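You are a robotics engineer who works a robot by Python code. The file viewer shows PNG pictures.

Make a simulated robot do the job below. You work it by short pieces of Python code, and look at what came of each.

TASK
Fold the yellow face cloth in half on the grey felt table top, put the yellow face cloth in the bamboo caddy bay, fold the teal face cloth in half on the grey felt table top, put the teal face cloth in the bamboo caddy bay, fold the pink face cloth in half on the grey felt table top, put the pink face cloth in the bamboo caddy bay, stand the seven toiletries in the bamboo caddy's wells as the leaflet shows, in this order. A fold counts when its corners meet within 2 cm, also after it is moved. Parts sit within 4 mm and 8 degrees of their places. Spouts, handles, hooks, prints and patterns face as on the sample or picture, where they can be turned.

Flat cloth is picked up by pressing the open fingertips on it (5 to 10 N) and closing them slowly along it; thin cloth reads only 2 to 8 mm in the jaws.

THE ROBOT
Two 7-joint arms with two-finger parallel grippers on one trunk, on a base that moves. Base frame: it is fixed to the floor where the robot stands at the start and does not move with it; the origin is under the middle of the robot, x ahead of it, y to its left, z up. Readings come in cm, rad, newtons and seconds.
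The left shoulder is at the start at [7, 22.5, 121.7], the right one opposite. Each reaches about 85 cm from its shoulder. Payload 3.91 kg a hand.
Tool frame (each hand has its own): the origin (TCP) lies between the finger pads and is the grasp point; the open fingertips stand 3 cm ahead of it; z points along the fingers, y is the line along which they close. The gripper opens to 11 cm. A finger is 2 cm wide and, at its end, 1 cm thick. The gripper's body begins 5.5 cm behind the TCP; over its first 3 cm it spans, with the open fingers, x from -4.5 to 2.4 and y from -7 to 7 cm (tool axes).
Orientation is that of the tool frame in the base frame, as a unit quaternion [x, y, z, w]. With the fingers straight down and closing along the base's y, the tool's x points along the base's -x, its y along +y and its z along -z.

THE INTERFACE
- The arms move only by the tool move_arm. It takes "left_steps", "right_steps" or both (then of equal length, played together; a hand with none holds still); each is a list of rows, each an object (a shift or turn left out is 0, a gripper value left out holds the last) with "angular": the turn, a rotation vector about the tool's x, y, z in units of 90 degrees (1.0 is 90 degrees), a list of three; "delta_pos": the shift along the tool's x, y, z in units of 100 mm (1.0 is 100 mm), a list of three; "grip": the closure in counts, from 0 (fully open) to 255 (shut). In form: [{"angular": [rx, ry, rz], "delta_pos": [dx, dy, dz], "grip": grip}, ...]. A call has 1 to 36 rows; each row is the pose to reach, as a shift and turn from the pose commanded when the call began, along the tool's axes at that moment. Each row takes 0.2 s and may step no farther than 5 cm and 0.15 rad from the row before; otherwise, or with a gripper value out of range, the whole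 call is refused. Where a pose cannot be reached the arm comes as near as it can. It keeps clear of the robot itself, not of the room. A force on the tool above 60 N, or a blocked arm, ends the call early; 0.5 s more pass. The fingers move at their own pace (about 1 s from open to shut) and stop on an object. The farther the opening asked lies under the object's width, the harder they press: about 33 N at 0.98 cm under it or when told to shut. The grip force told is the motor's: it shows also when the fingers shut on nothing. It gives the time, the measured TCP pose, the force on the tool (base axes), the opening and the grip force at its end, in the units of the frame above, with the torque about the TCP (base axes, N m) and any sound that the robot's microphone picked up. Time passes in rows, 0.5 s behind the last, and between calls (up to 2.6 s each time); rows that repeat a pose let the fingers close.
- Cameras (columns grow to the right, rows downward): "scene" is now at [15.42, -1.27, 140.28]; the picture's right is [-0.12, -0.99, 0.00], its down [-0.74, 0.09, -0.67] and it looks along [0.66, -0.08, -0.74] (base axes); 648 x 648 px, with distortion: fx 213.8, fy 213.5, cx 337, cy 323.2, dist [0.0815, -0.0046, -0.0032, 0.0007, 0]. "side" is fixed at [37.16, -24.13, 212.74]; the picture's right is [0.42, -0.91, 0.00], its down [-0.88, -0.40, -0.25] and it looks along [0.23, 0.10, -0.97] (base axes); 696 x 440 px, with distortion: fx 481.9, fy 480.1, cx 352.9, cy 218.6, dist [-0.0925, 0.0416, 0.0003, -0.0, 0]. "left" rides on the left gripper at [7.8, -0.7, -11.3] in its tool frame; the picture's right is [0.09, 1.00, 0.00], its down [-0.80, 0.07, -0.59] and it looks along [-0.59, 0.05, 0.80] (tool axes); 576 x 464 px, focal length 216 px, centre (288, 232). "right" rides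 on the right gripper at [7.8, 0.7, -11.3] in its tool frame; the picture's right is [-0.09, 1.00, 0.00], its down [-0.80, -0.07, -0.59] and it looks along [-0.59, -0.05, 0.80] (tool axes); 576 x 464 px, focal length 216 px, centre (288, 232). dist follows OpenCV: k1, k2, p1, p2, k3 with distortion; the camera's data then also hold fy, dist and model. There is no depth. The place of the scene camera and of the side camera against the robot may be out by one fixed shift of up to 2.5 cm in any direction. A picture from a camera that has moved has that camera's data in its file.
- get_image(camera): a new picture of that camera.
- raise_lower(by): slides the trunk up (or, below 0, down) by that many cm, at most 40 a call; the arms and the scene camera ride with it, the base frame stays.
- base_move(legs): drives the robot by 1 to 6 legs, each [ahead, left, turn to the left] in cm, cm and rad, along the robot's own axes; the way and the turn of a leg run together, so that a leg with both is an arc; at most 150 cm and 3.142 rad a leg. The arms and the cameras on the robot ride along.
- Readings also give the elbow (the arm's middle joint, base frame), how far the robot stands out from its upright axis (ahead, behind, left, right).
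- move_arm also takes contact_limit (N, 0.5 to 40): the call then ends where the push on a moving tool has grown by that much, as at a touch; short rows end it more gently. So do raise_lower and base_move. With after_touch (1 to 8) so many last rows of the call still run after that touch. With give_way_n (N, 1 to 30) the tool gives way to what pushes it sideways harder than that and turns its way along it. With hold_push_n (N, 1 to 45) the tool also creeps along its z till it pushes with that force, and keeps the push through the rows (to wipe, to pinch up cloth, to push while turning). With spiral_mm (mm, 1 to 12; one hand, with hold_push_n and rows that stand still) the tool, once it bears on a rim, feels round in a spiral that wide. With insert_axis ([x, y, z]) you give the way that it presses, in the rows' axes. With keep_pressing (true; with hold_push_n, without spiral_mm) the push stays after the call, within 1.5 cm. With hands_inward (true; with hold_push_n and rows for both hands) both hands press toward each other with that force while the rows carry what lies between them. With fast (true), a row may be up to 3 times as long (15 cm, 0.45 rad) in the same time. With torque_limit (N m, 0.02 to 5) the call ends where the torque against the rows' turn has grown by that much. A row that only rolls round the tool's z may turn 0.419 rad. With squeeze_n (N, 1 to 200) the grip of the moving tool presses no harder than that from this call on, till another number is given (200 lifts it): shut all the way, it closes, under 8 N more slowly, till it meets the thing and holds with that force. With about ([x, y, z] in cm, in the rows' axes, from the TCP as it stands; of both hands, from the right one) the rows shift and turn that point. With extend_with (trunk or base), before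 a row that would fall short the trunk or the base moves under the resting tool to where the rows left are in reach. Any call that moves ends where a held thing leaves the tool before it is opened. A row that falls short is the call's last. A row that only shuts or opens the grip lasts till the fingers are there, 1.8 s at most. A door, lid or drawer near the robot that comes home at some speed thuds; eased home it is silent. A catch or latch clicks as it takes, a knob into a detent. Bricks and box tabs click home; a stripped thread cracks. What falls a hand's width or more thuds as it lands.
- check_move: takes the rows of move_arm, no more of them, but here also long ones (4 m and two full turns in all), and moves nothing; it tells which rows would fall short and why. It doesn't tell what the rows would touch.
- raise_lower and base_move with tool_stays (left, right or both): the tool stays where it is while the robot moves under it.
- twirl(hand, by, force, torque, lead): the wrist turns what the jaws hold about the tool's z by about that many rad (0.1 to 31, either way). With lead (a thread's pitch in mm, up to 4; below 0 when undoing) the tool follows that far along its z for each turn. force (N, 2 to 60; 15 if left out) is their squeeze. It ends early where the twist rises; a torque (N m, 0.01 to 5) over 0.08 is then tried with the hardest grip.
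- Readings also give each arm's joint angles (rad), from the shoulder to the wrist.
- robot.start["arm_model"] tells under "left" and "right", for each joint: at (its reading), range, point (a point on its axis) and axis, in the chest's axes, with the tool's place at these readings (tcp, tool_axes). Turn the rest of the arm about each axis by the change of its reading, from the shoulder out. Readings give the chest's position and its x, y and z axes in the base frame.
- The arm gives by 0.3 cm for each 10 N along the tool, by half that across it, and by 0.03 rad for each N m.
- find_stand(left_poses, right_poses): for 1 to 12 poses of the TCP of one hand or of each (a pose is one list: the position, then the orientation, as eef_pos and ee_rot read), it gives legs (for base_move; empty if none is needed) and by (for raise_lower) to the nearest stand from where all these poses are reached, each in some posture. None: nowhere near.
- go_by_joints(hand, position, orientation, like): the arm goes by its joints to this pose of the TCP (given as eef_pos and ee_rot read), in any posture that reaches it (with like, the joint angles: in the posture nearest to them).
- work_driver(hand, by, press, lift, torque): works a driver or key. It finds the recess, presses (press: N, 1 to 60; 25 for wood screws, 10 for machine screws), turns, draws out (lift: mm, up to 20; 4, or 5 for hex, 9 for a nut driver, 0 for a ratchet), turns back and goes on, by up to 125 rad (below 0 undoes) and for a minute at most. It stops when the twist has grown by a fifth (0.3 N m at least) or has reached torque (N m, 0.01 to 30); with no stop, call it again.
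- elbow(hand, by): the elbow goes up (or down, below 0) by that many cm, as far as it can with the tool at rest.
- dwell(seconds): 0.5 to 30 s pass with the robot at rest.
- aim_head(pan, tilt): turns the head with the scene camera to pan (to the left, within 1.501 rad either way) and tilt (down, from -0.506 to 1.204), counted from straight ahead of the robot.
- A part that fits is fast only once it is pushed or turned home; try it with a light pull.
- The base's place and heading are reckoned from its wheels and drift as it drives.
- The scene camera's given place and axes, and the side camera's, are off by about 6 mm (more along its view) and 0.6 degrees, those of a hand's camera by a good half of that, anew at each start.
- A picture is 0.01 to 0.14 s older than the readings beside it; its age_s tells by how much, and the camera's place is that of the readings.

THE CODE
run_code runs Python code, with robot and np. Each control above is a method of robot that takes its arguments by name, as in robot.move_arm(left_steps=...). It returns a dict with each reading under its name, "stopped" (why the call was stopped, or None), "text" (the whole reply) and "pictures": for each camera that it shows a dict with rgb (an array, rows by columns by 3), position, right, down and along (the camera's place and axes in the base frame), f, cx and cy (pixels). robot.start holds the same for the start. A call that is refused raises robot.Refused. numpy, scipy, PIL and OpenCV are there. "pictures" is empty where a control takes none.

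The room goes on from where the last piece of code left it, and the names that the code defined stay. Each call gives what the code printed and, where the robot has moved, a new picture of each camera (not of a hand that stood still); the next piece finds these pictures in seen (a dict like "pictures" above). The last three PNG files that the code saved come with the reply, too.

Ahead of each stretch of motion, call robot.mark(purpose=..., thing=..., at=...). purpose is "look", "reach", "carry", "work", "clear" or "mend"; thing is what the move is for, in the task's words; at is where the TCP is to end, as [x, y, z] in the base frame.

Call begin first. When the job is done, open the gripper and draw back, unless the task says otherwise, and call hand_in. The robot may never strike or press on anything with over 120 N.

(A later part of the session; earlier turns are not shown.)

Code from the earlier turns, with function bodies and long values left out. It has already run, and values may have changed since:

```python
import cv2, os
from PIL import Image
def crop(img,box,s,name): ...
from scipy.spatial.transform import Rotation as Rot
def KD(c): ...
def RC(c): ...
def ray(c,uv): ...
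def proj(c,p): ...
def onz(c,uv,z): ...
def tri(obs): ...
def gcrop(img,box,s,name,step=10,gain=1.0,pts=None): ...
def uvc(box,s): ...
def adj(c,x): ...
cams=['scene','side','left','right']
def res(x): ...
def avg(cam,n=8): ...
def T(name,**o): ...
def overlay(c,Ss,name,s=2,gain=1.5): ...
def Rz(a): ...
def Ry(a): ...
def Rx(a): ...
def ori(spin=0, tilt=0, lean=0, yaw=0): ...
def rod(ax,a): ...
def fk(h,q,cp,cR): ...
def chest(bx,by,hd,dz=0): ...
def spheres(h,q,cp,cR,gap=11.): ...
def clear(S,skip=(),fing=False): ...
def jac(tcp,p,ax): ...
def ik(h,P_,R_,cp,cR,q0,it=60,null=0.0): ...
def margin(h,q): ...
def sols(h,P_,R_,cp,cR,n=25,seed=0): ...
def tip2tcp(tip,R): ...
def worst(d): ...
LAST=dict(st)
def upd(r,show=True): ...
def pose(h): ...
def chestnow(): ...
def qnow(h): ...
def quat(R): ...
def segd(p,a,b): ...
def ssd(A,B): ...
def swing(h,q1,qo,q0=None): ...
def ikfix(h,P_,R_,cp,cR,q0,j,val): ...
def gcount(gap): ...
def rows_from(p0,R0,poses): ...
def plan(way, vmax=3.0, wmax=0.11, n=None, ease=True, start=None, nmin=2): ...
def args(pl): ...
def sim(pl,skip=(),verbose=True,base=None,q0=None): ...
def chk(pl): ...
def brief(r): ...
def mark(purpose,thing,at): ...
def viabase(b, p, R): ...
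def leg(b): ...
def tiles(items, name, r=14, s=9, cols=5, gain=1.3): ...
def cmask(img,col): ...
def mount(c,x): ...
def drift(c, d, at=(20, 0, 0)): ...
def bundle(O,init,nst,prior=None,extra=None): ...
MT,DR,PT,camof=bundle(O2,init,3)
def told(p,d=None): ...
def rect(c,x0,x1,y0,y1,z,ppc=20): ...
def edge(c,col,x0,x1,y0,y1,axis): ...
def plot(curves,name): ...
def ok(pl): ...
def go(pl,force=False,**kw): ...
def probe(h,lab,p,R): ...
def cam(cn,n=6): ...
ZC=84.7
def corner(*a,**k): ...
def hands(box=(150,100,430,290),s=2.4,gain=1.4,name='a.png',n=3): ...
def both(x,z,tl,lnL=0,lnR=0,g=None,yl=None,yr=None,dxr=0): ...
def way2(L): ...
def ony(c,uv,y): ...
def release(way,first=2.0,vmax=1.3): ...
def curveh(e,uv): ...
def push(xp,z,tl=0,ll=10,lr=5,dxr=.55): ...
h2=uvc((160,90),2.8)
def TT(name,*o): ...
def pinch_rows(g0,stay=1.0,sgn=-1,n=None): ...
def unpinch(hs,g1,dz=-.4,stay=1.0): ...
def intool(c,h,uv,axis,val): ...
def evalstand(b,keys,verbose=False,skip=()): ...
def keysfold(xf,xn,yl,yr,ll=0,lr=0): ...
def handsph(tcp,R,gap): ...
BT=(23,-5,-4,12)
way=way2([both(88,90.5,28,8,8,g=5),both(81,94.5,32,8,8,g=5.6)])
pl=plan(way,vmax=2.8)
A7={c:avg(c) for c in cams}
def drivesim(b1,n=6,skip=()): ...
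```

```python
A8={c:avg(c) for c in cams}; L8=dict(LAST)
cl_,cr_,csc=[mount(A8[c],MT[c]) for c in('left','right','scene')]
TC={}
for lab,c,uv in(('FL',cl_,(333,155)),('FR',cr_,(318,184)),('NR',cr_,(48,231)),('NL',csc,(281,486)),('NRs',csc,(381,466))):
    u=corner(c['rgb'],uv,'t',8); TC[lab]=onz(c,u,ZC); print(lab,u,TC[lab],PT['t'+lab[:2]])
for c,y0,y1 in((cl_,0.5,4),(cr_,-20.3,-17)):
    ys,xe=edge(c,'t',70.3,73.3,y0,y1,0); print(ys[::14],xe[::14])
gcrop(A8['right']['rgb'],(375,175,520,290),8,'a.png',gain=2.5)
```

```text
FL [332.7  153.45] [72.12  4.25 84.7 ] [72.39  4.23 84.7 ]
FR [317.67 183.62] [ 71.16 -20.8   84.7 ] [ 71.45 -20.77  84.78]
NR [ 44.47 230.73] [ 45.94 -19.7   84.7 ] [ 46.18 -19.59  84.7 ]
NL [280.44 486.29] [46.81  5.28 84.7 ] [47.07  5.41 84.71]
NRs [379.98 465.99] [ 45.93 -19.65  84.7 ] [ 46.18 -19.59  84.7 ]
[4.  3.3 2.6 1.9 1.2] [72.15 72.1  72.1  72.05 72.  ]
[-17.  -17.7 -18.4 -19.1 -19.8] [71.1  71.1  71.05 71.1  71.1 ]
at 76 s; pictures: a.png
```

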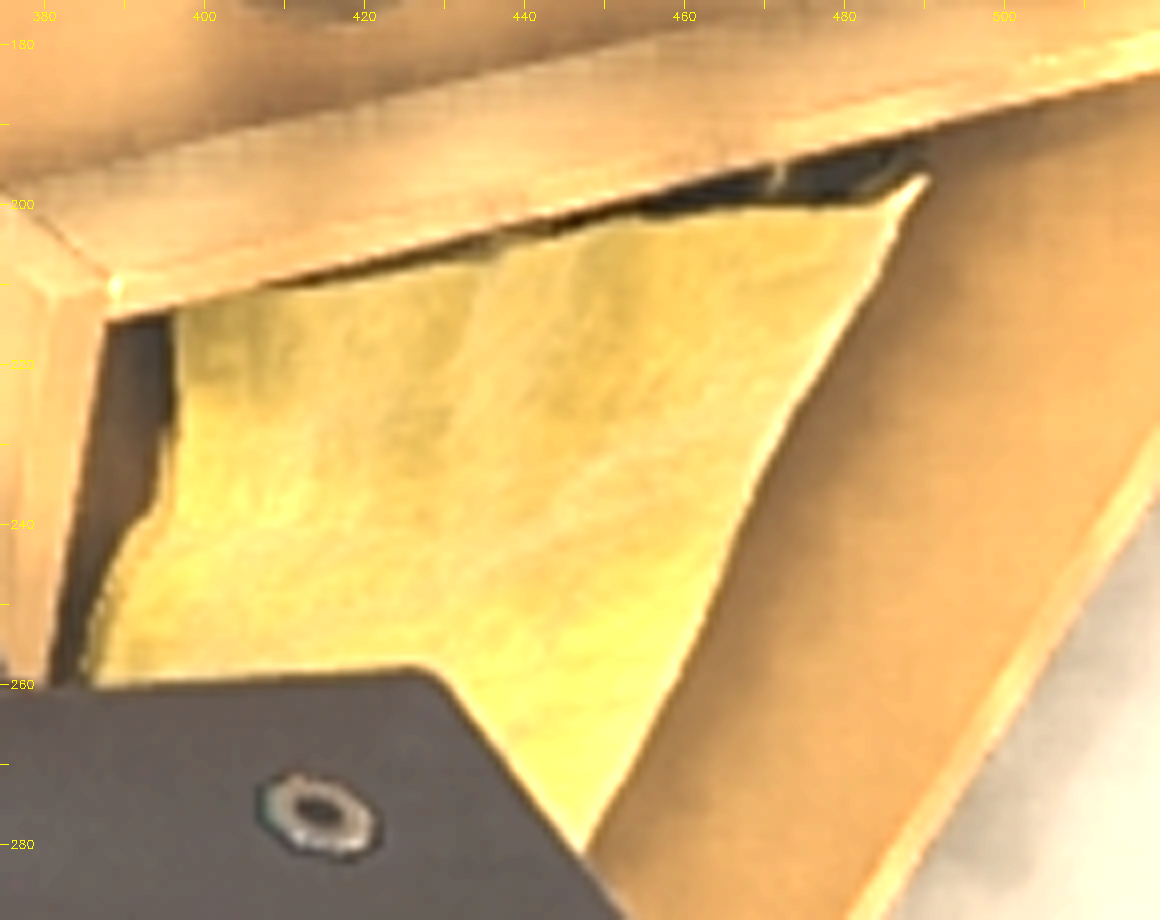

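```python
CF={}
def setcloth(NL,NR,FL,FR):
    u=(FL+FR-NL-NR)[:2]; u/=np.linalg.norm(u); v=(FL+NL-FR-NR)[:2]; v/=np.linalg.norm(v)
    yaw=np.degrees((np.arctan2(u[1],u[0])+np.arctan2(-v[0],v[1]))/2)
    CF.update(yaw=yaw,u=Rz(yaw)[:2,0],v=Rz(yaw)[:2,1],N={'left':NL[:2].copy(),'right':NR[:2].copy()},F={'left':FL[:2].copy(),'right':FR[:2].copy()})
def cp2(d,z,tl=0,ll=0,lr=0,g=None,ins=(1.5,1.5),ref='N',dd=(0,0),dyaw=(0,0)):
    out=[]
    for h,sg,ln,i in(('left',-1,ll,0),('right',1,lr,1)):
        xy=CF[ref][h]+CF['u']*(d+dd[i])+CF['v']*sg*ins[i]; R=ori(-90,tl,ln,CF['yaw']+dyaw[i]); out.append((tip2tcp([*xy,z],R),R,g))
    return tuple(out)
def press(n=6):
    still=[dict() for _ in range(n)]
    r=upd(robot.move_arm(left_steps=still,right_steps=still,hold_push_n=7),False); brief(r); return r
setcloth(TC['NL'],TC['NR'],TC['FL'],TC['FR']); print(CF['yaw'])
way=way2([cp2(-3.3,87.3,2,ref='F',g=5.55),cp2(-3.0,84.9,ref='F',g=5.55)])
pl=plan(way,vmax=1.6); sim(pl)
mark('reach','teal face cloth',way['right'][-1][0]); r=go(pl)
if r and not r['stopped']: press(7)
hands()
```

```text
-2.2554855958002595
left 6 rows; ik err 0.0 margin 0.25 q [ 0.05 -0.03 -0.24  1.66 -0.14 -1.72 -1.15] [('f:block', 2.7), ('orange', 3.5), ('f:orange', 4.8), ('block', 5.9)]
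right 6 rows; ik err 0.0 margin 0.26 q [ 0.09 -0.01 -0.33  1.63  0.14 -1.71  1.73] [('f:block', 3.1), ('f:bayN', 3.7), ('f:bayL', 3.7), ('bayN', 4.3)]
arms apart 5.8
t 77.8 stopped: None
  left tcp [69.07  2.85 87.92] tip [69.07  2.85 84.92] F [ 0.5 -0.8  0.2] gap 5.49 gf 0.1 q [ 0.04 -0.05 -0.2   1.66 -0.3  -1.72 -1.04] elb [35.1, 14.5, 103.8]
  right tcp [ 68.16 -19.18  87.91] tip [ 68.16 -19.18  84.91] F [-0.6  1.8  0. ] gap 5.62 gf 0.0 q [ 0.08 -0.01 -0.34  1.63  0.13 -1.71  1.74] elb [33.0, -27.6, 103.8]
  > left joints allow a turn about the tool's z of: [1.571, -0.698]
  > right joints allow a turn about the tool's z of: [2.094, -1.745]
t 79.4 stopped: None
  left tcp [69.1   2.84 87.33] tip [69.1   2.85 84.33] F [0.9 0.4 7.8] gap 5.49 gf 0.1 q [ 0.05 -0.05 -0.2   1.64 -0.3  -1.7  -1.04] elb [35.2, 14.6, 103.8]
  right tcp [ 68.24 -19.18  87.2 ] tip [ 68.23 -19.18  84.2 ] F [-0.4  1.8  7.8] gap 5.62 gf 0.1 q [ 0.09 -0.01 -0.34  1.6   0.13 -1.7   1.74] elb [33.2, -27.5, 103.9]
  > left joints allow a turn about the tool's z of: [1.92, -0.873]
  > right joints allow a turn about the tool's z of: [2.269, -1.92]
at 79 s; pictures: scene, right, left, side, a.png
```

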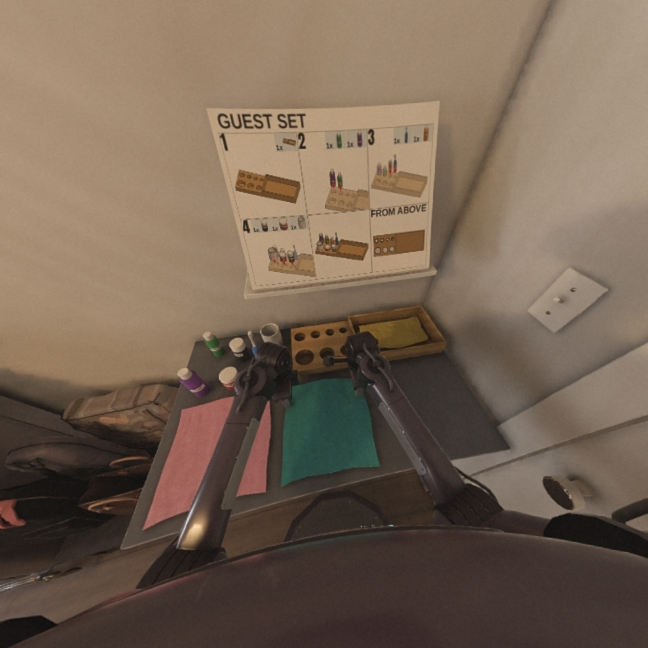

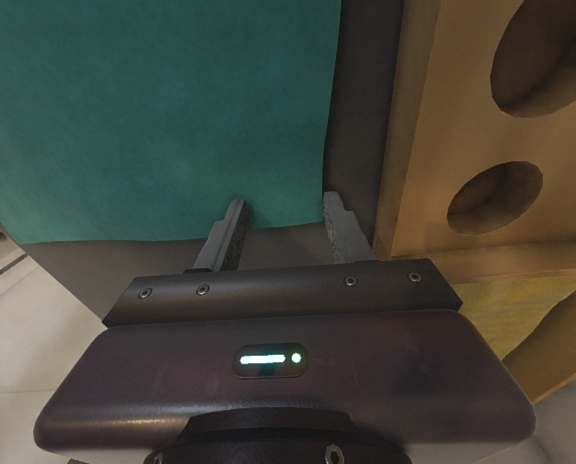

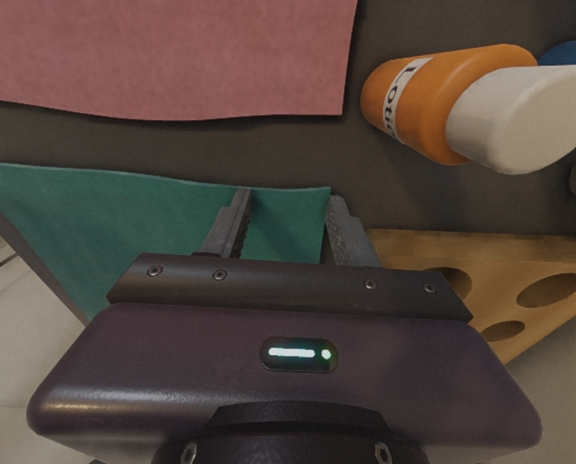

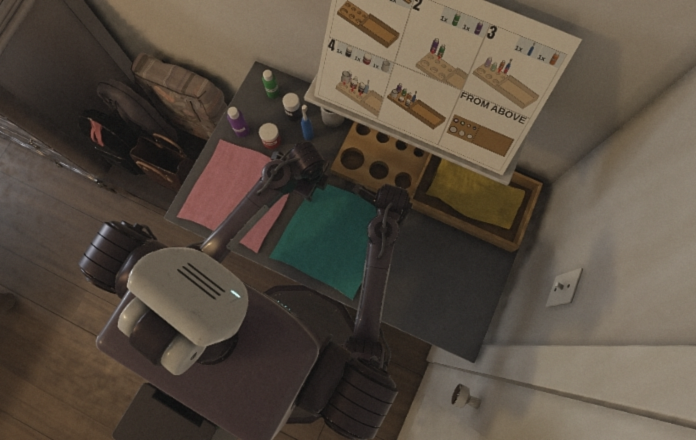

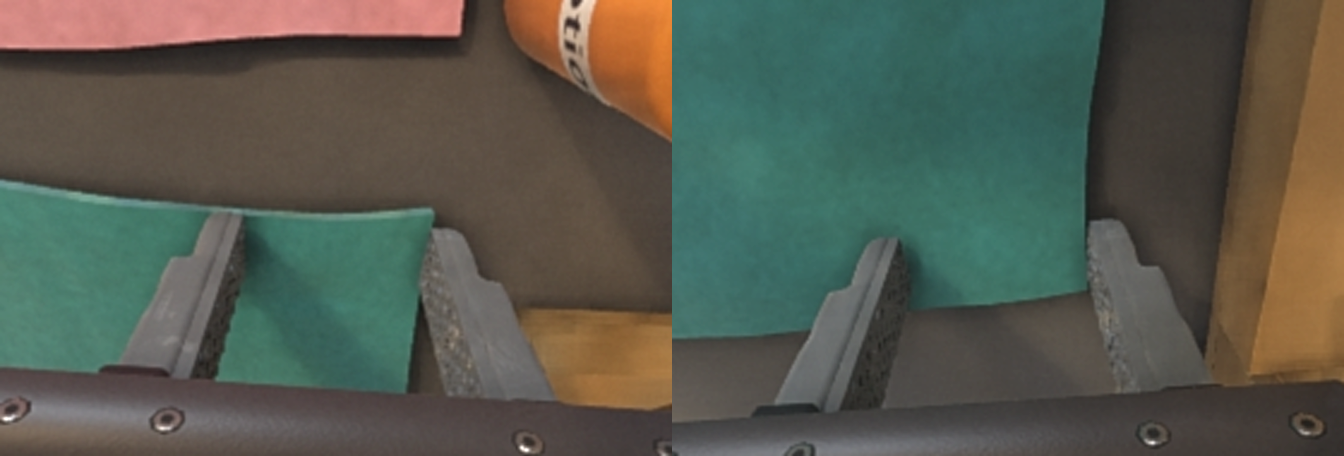

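```python
A9={c:avg(c,4) for c in ('left','right')}; L9=dict(LAST)
mark('reach','teal face cloth',pose('right')[0])
rows=[dict(grip=gcount(g_)) for g_ in list(np.linspace(5.1,1.4,10))+[0,0]]
r=upd(robot.move_arm(left_steps=rows,right_steps=rows,hold_push_n=7),False); brief(r)
hands()
cr_=cam('right'); csc=cam('scene'); cl_=cam('left')
```

```text
t 89.0 stopped: None
  left tcp [68.96  2.81 87.35] tip [68.96  2.81 84.35] F [-1.5 -0.5  7.1] gap 0.73 gf 4.8 q [ 0.05 -0.05 -0.2   1.64 -0.3  -1.7  -1.04] elb [35.1, 14.5, 103.8]
  right tcp [ 68.14 -19.17  87.23] tip [ 68.14 -19.15  84.23] F [-3.4  3.8  7.2] gap 0.75 gf 6.5 q [ 0.09 -0.02 -0.33  1.61  0.13 -1.69  1.74] elb [33.1, -27.4, 103.9]
  > left joints allow a turn about the tool's z of: [1.92, -0.698]
  > right joints allow a turn about the tool's z of: [2.269, -1.92]
at 89 s; pictures: scene, right, left, side, a.png
```

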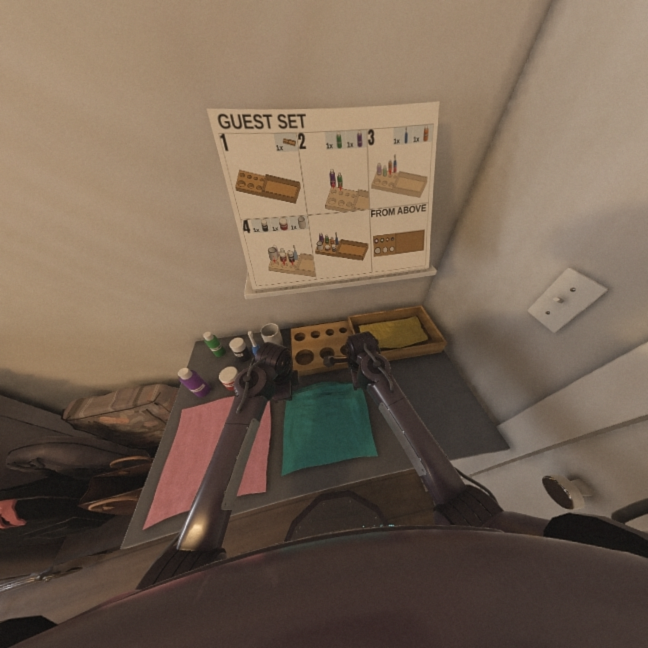

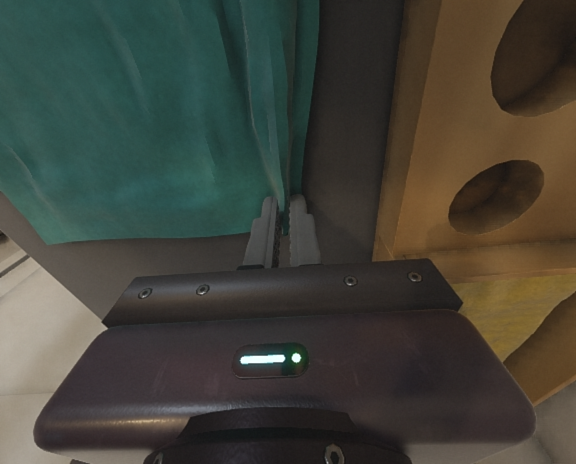

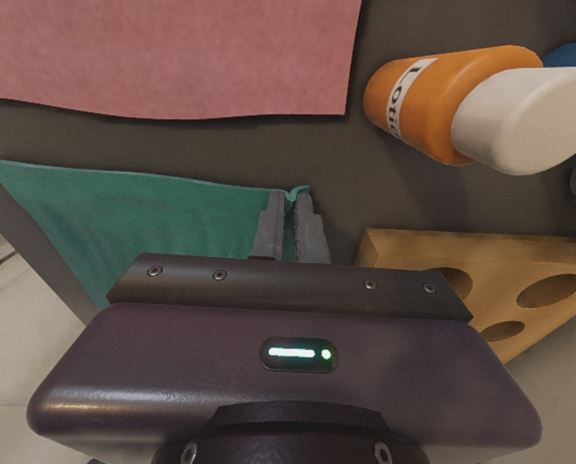

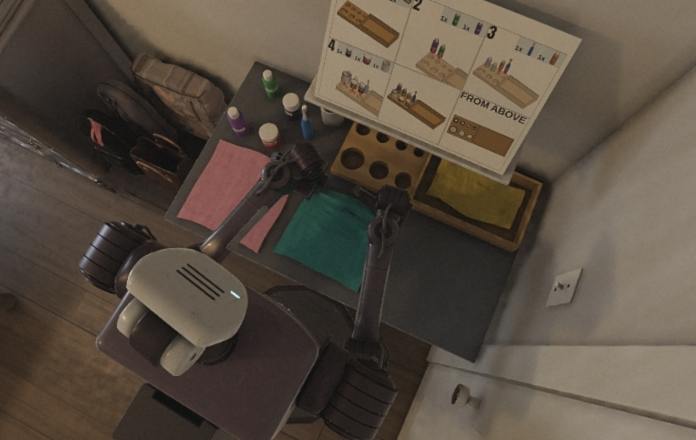

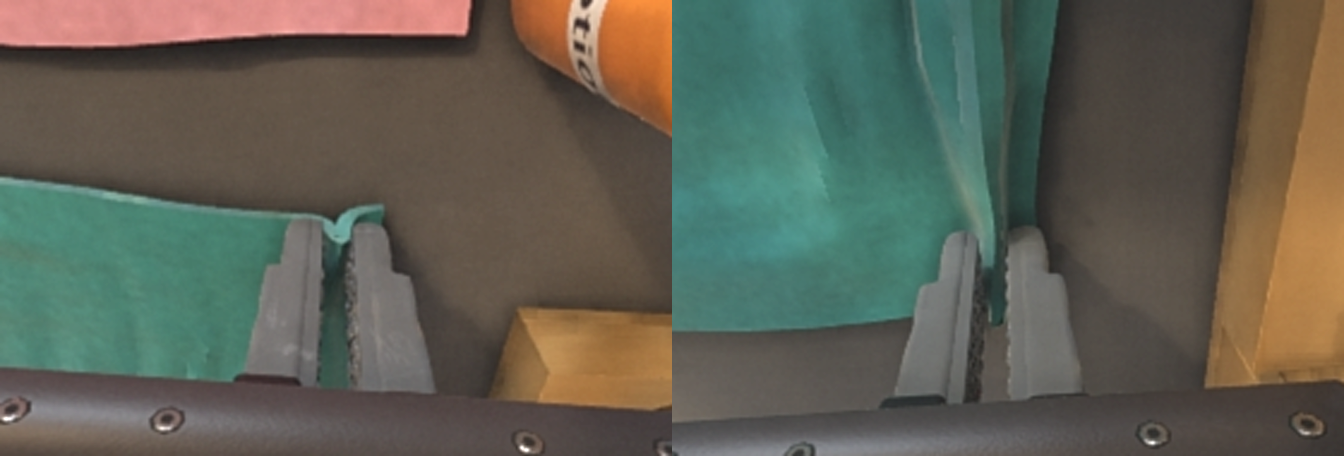

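```python
NL=onz(csc,corner(csc['rgb'],(282,475),'t',8),ZC); NR=onz(cr_,corner(cr_['rgb'],(46,245),'t'),ZC); print(NL,NR,onz(csc,corner(csc['rgb'],(378,456),'t',8),ZC))
CF['N']={'left':NL[:2],'right':NR[:2]}
for h in('left','right'): print(h,(pose(h)[0][:2]-CF['N'][h])@CF['u'],(pose(h)[0][:2]-CF['N'][h])@CF['v'])
def foldway(ll=3,lr=-3):
    return way2([cp2(19.7,87,2,0,0),cp2(17.7,90.0,8,ll*.6,lr*.6),cp2(14.3,91.3,13,ll,lr),cp2(10.3,90.7,14,ll,lr),cp2(6.8,88.6,11,ll,lr),cp2(4.7,86.2,8,ll,lr)])
way=foldway(); pl=plan(way,vmax=1.4); sim(pl); print(ok(pl))
```

```text
[48.68  5.18 84.7 ] [ 48.22 -19.87  84.7 ] [ 48.08 -19.79  84.7 ]
left 20.353804475416133 -1.5711384276282916
right 19.877180417209836 1.4832923894643166
left 18 rows; ik err 0.0 margin 0.26 q [-0.48  0.28 -0.42  2.21 -0.13 -1.51 -0.91] [('orange', 3.5), ('f:block', 5.0), ('block', 5.9), ('f:orange', 6.0)]
right 18 rows; ik err 0.0 margin 0.26 q [-0.44  0.27 -0.49  2.18  0.24 -1.53  1.85] [('bayN', 4.3), ('bayL', 4.3), ('f:block', 5.5), ('f:bayN', 6.0)]
arms apart 6.1
(True, 'every row is in reach')
at 89 s; pictures: scene, side
```

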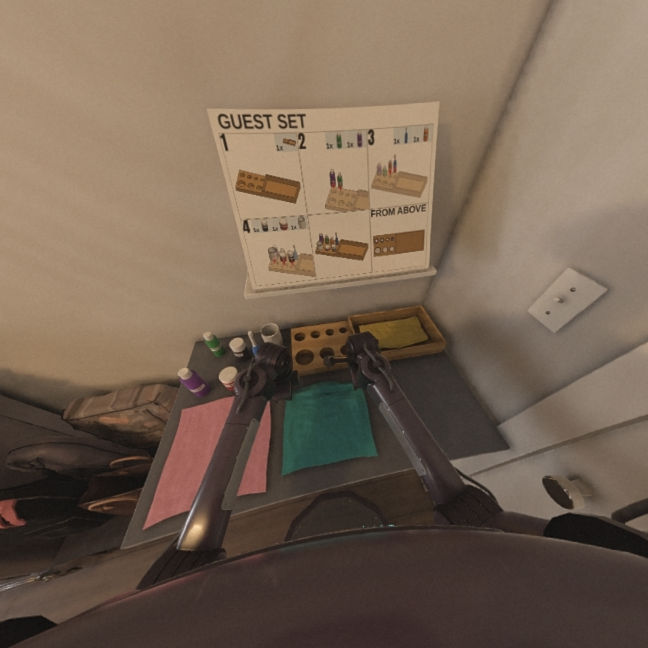

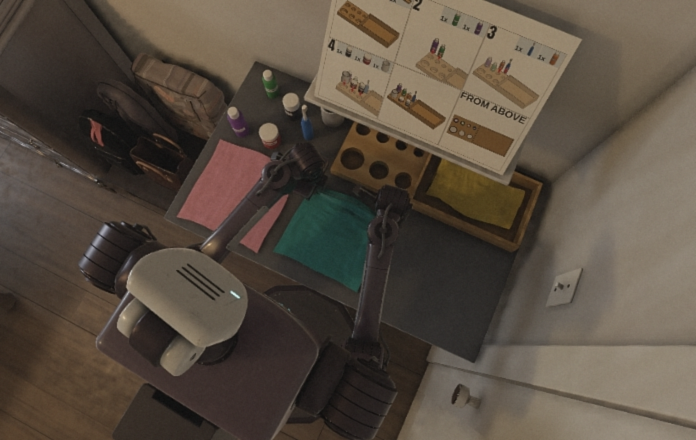

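```python
mark('work','teal face cloth',way['right'][-1][0]); r=go(pl)
hands(box=(160,90,400,260),s=2.8)
```

```text
t 93.0 stopped: None
  left tcp [52.96  3.67 88.9 ] tip [53.38  3.5  85.94] F [-0.2 -1.5  0.4] gap 0.42 gf 33.0 q [-0.49  0.26 -0.37  2.2  -0.31 -1.5  -0.77] elb [20.4, 24.6, 106.9]
  right tcp [ 52.61 -18.77  88.9 ] tip [ 53.05 -18.63  85.94] F [-0.3  4.5  1.5] gap 0.44 gf 32.7 q [-0.45  0.27 -0.48  2.18  0.24 -1.51  1.85] elb [17.1, -34.5, 106.5]
  > left joints allow a turn about the tool's z of: [2.967, -4.887]
  > right joints allow a turn about the tool's z of: [1.92, -5.934]
at 93 s; pictures: scene, right, left, side, a.png
```

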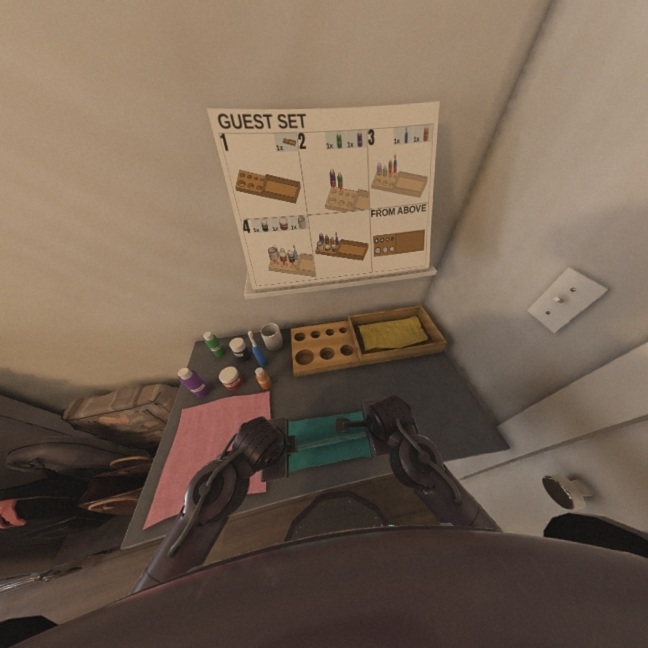

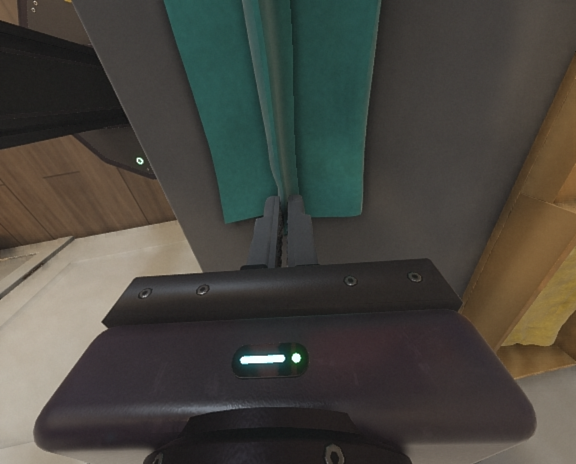

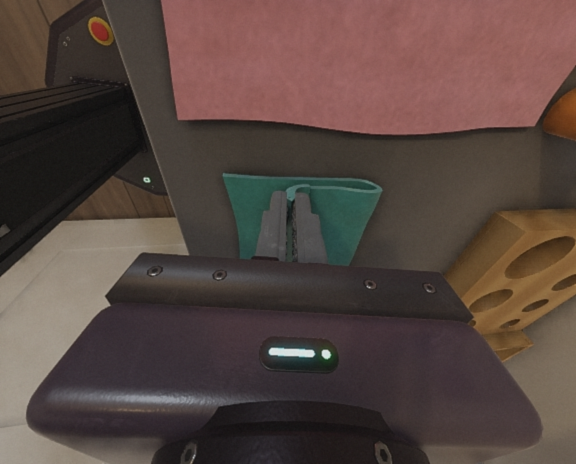

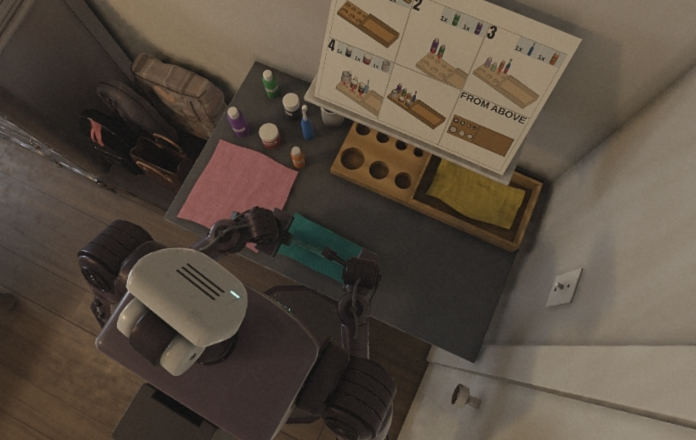

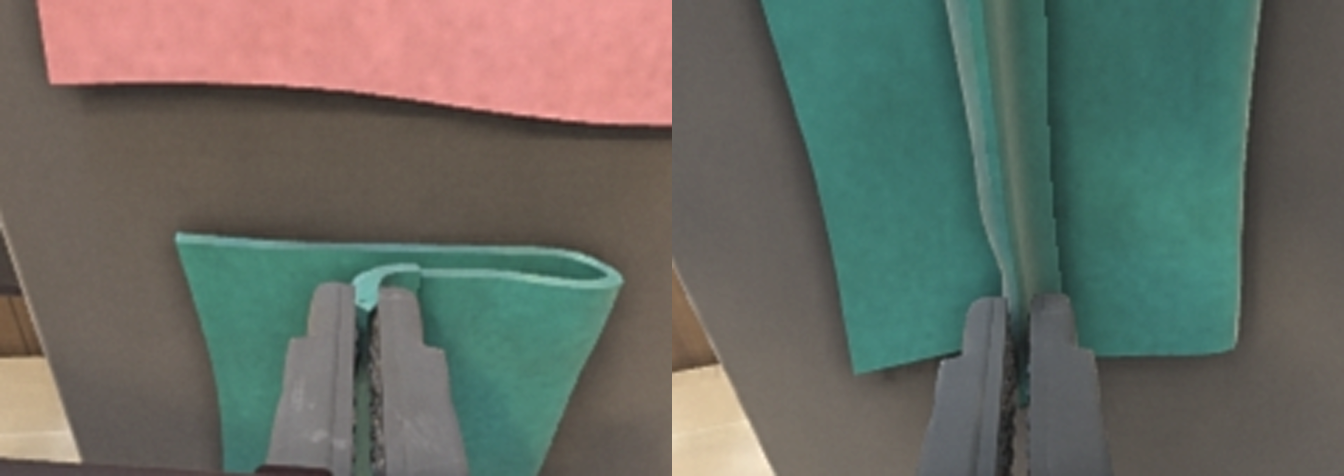

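```python
way=way2([cp2(4.9,86.9,4,2,-2,g=4.2,ins=(1.8,1.8)),cp2(5.3,87.0,0,0,0,g=5.5,ins=(2.6,2.6))])
pl=release(way,vmax=.6); sim(pl)
mark('work','teal face cloth',way['right'][-1][0]); r=go(pl)
hands(box=(160,90,400,260),s=2.8)
```

```text
left 7 rows; ik err 0.0 margin 0.26 q [-0.38  0.09 -0.35  2.12 -0.32 -1.75 -0.86] [('table', 9.0), ('orange', 15.2), ('f:orange', 16.7), ('f:block', 17.6)]
right 7 rows; ik err 0.0 margin 0.26 q [-0.28  0.22 -0.53  2.1   0.22 -1.75  1.89] [('table', 9.0), ('knob', 16.5), ('wallR', 16.5), ('bayN', 17.6)]
arms apart 4.0
t 95.3 stopped: None
  left tcp [53.88  2.41 89.99] tip [53.88  2.4  86.99] F [-0.5  2.4 -1.2] gap 5.33 gf 0.1 q [-0.39  0.09 -0.35  2.13 -0.32 -1.74 -0.86] elb [22.5, 19.4, 105.1]
  right tcp [ 53.61 -17.49  90.02] tip [ 53.6  -17.51  87.02] F [ 0.3  0.4 -1.4] gap 5.33 gf 0.1 q [-0.27  0.23 -0.55  2.1   0.23 -1.76  1.9 ] elb [21.8, -33.5, 104.8]
  > left joints allow a turn about the tool's z of: [1.745, -0.349]
  > right joints allow a turn about the tool's z of: [1.571, -1.745]
at 95 s; pictures: scene, right, left, side, a.png
```

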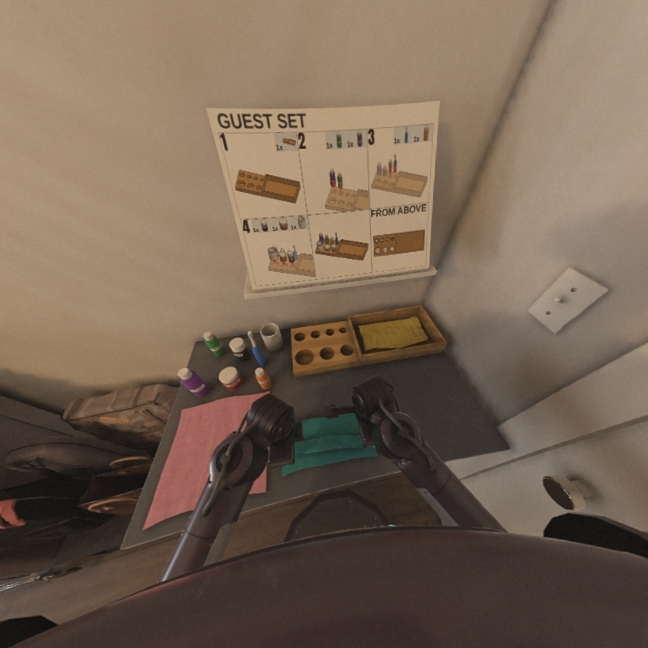

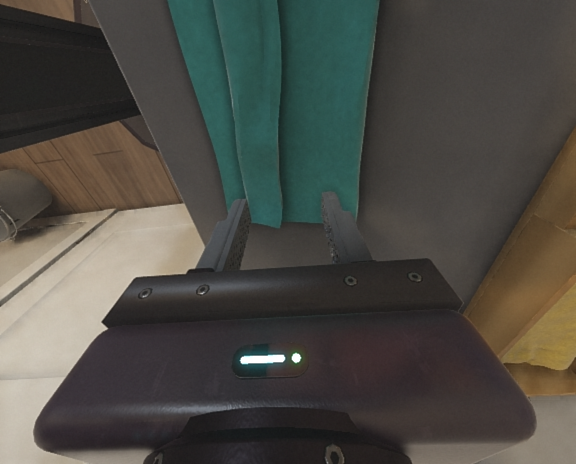

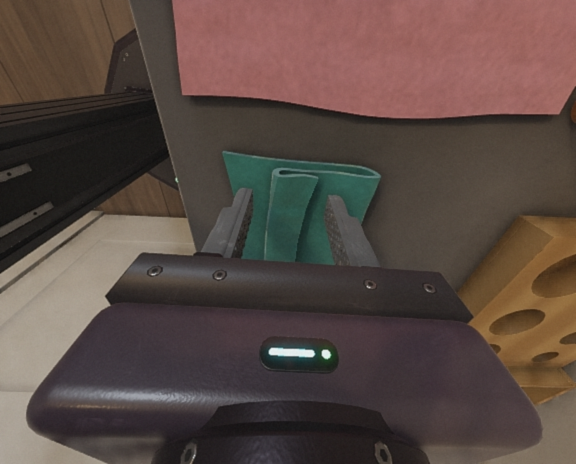

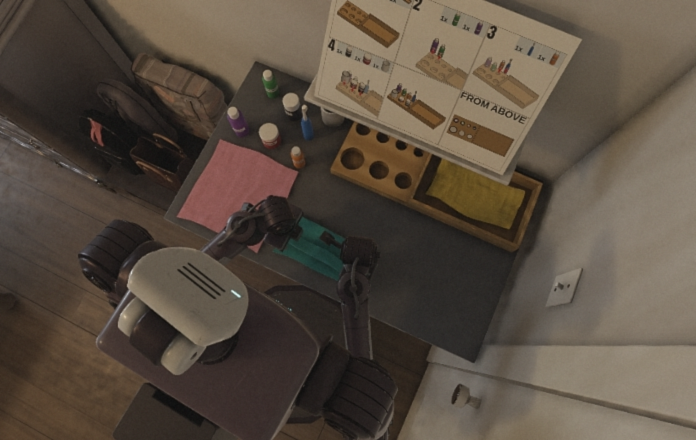

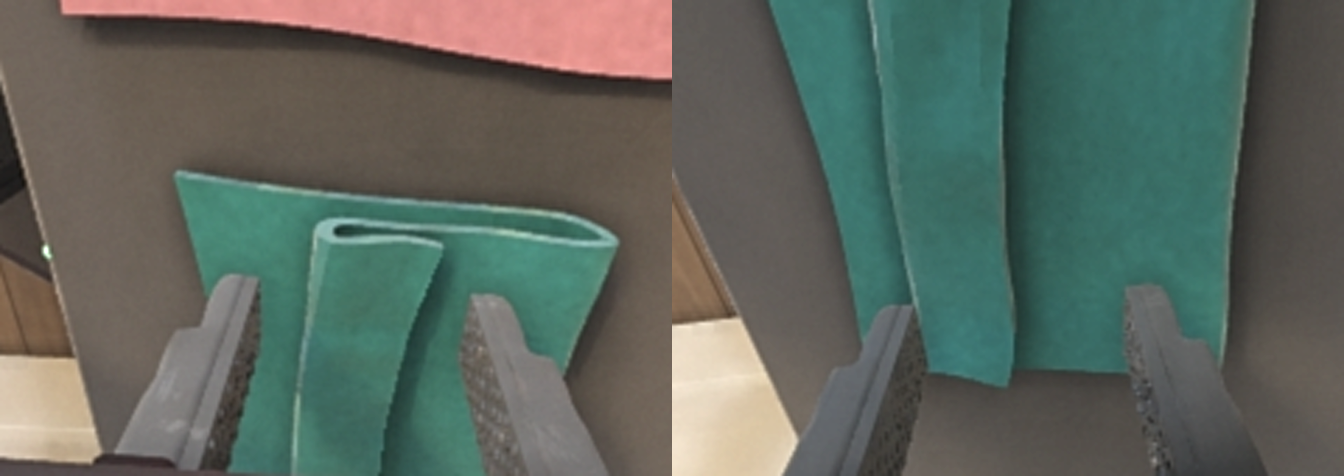

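```python
cl_=cam('left'); cr_=cam('right'); csc=cam('scene')
def dv(h,p): return np.array([(p[:2]-CF['N'][h])@CF['u'],(p[:2]-CF['N'][h])@CF['v'],p[2]])
for lab,x,z in(('NL',(177,175),84.6),('hinge0',(316,230),86.0),('hinge1',(307,310),86),('edge0',(442,246),86.6),('edge1',(408,320),86.6),('edge2',(392,400),86.6),('crease',(619,241),85.2)):
    print('L',lab,dv('left',onz(cl_,h2(*x),z)))
for lab,x,z in(('hinge',(913-672,300),86.0),('hinge2',(893-672,170),86),('hinge3',(872-672,5),86),('edge0',(1009-672,386),86.6),('edge1',(1011-672,290),86.6),('edge2',(1003-672,150),86.6),('crease',(1223-672,360),85.2),('near',(855-672,300),84.7)):
    print('R',lab,dv('right',onz(cr_,h2(*x),z)))
gcrop(csc['rgb'],(270,400,390,485),9,'a.png',gain=1.8)
```

```text
L NL [ 0.03 -0.01 84.6 ]
L hinge0 [ 3.93 -0.66 86.  ]
L hinge1 [ 3.78 -3.04 86.  ]
L edge0 [ 7.19 -0.55 86.6 ]
L edge1 [ 6.62 -2.77 86.6 ]
L edge2 [ 6.51 -5.55 86.6 ]
L crease [12.31 -0.51 85.2 ]
R hinge [ 2.3   3.11 86.  ]
R hinge2 [ 2.55  6.65 86.  ]
R hinge3 [ 2.89 10.05 86.  ]
R edge0 [ 4.72  0.34 86.6 ]
R edge1 [ 5.13  3.46 86.6 ]
R edge2 [ 5.35  7.02 86.6 ]
R crease [11.42 -0.24 85.2 ]
R near [ 0.19  2.62 84.7 ]
at 95 s; pictures: a.png
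```

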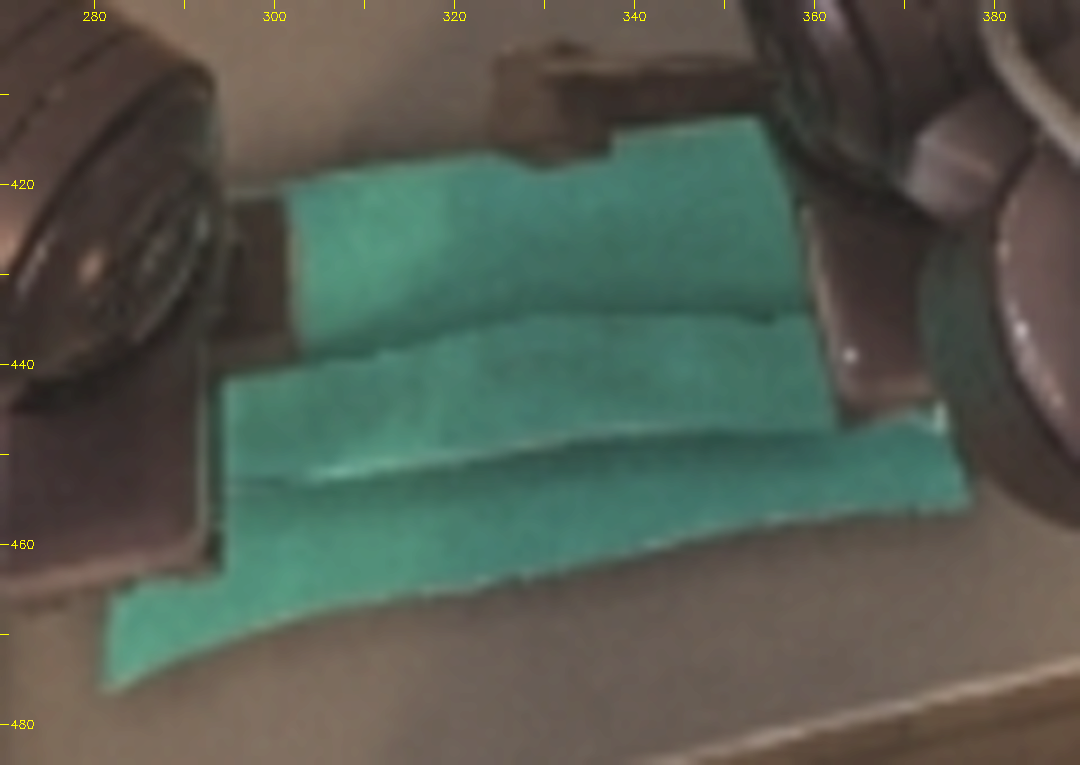

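```python
def sweepway(eL,hL,eR,hR,cL=0,cR=0,ins=(2.7,2.7),ll=0,lr=0):
    hg=LAST['left_finger_gap']/2
    def pts(e,h,c): return [(e+.6,85.95),(e-.3+c,85.9),(e-.9+c,86.6),(h+1.2+c,87.4+c*.4),(h+c*.6,87.8+c*.6),(h-1.6,87.8+c*.6)]
    L=[]
    for (dl,zl),(dr,zr),tl in zip(pts(eL,hL,cL),pts(eR,hR,cR),(0,0,0,1,3,5)):
        L.append((cp2(dl-hg,zl,tl,ll,lr,ins=ins)[0],cp2(dr-hg,zr,tl,ll,lr,ins=ins)[1]))
    return way2(L)
way=sweepway(6.6,3.8,5.1,2.3,0,.2)
# first get down behind the hem
way['left'].insert(0,cp2(7.7-2.67,86.2,ins=(2.7,2.7))[0]); way['right'].insert(0,cp2(6.7-2.67,86.3,ins=(2.7,2.7))[1])
pl=plan(way,vmax=.7); sim(pl)
mark('work','teal face cloth',way['right'][-1][0]); r=go(pl)
hands(box=(160,90,440,260),s=2.4)
```

```text
left 15 rows; ik err 0.0 margin 0.22 q [-0.49  0.38 -0.54  2.3  -0.29 -1.62 -0.6 ] [('table', 9.8), ('orange', 15.2), ('f:orange', 16.8), ('f:block', 17.7)]
right 15 rows; ik err 0.0 margin 0.2 q [-0.42  0.53 -0.73  2.32  0.23 -1.6   2.17] [('wallR', 9.3), ('table', 9.8), ('knob', 14.9), ('bayN', 17.7)]
arms apart 3.8
t 98.8 stopped: None
  left tcp [47.92  2.52 90.87] tip [48.15  2.52 87.88] F [-0.3  0.9  0.1] gap 5.33 gf 0.1 q [-0.5   0.36 -0.52  2.29 -0.33 -1.63 -0.59] elb [20.5, 27.2, 107.8]
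  right tcp [ 46.15 -17.13  90.89] tip [ 46.41 -17.13  87.9 ] F [-0.3  0.6 -2. ] gap 5.33 gf 0.1 q [-0.43  0.52 -0.71  2.31  0.21 -1.59  2.18] elb [17.8, -41.2, 108.7]
  > left joints allow a turn about the tool's z of: [2.793, -4.363]
  > right joints allow a turn about the tool's z of: [1.396, -5.934]
at 99 s; pictures: scene, right, left, side, a.png
```

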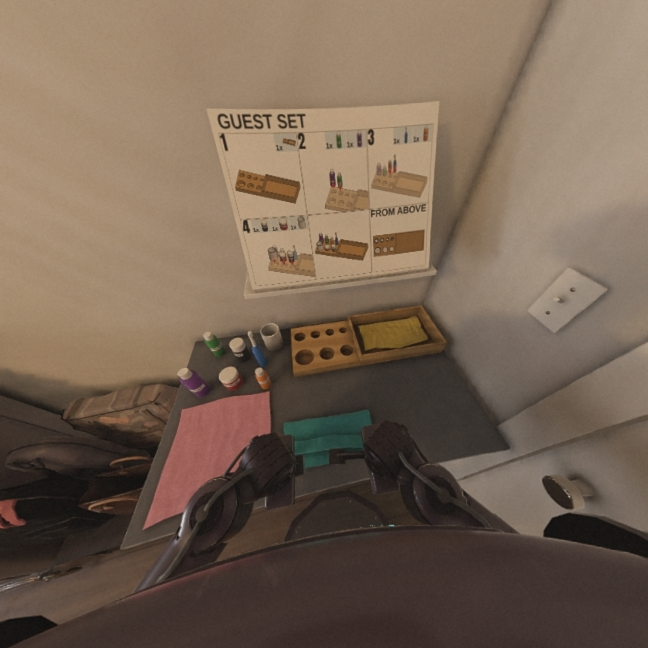

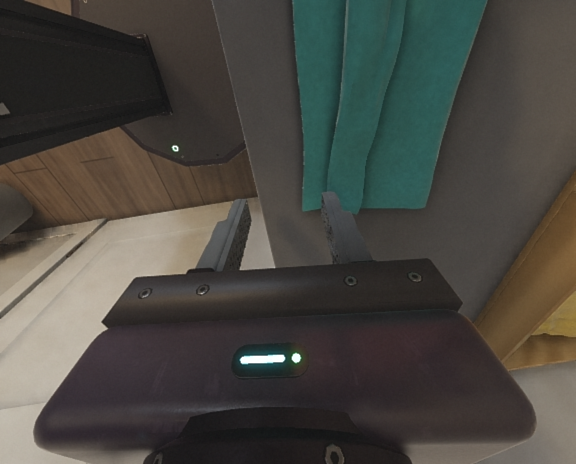

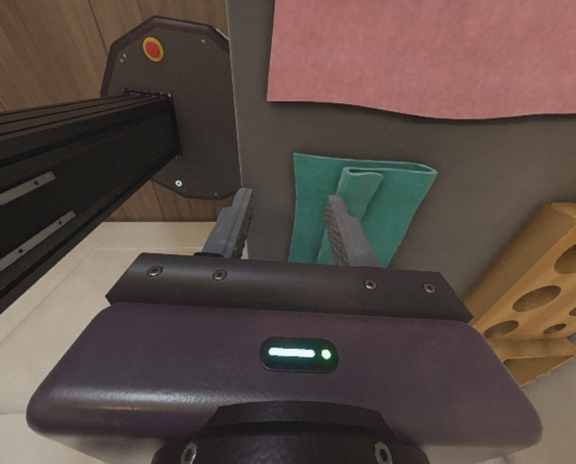

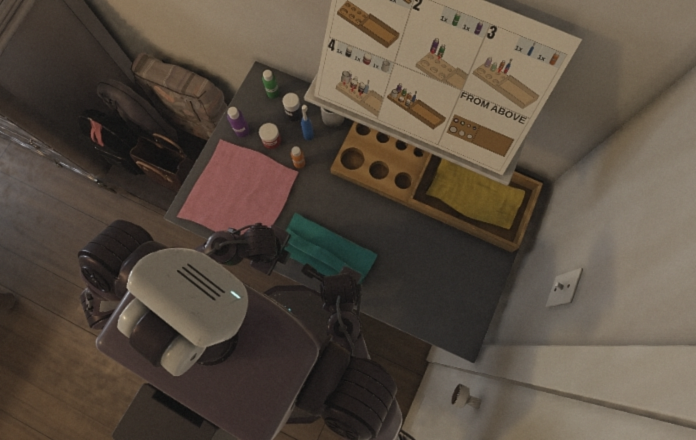

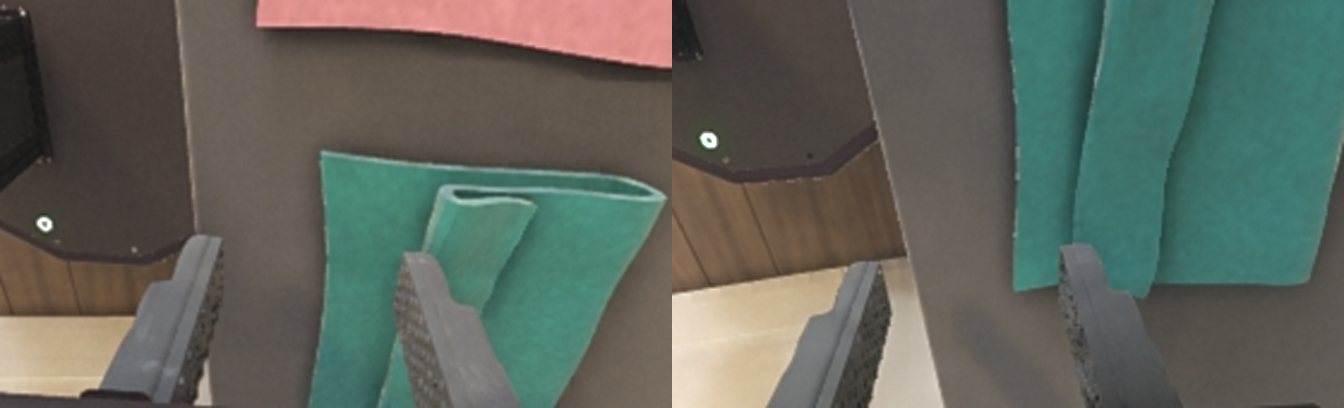

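```python
cl2=cam('left'); cr2=cam('right')
gcrop(cl_['rgb'],(255,150,390,215),9,'a.png',gain=1.7)
gcrop(cl2['rgb'],(320,145,445,215),9,'b.png',gain=1.7)
im=np.hstack([cv2.resize(cr_['rgb'][150:240,210:370],None,fx=4,fy=4,interpolation=cv2.INTER_CUBIC),cv2.resize(cr2['rgb'][150:240,290:450],None,fx=4,fy=4,interpolation=cv2.INTER_CUBIC)])
Image.fromarray(np.clip(im*2.,0,255).astype(np.uint8)).save('c.png')
```

```text
at 99 s; pictures: a.png, b.png, c.png
```

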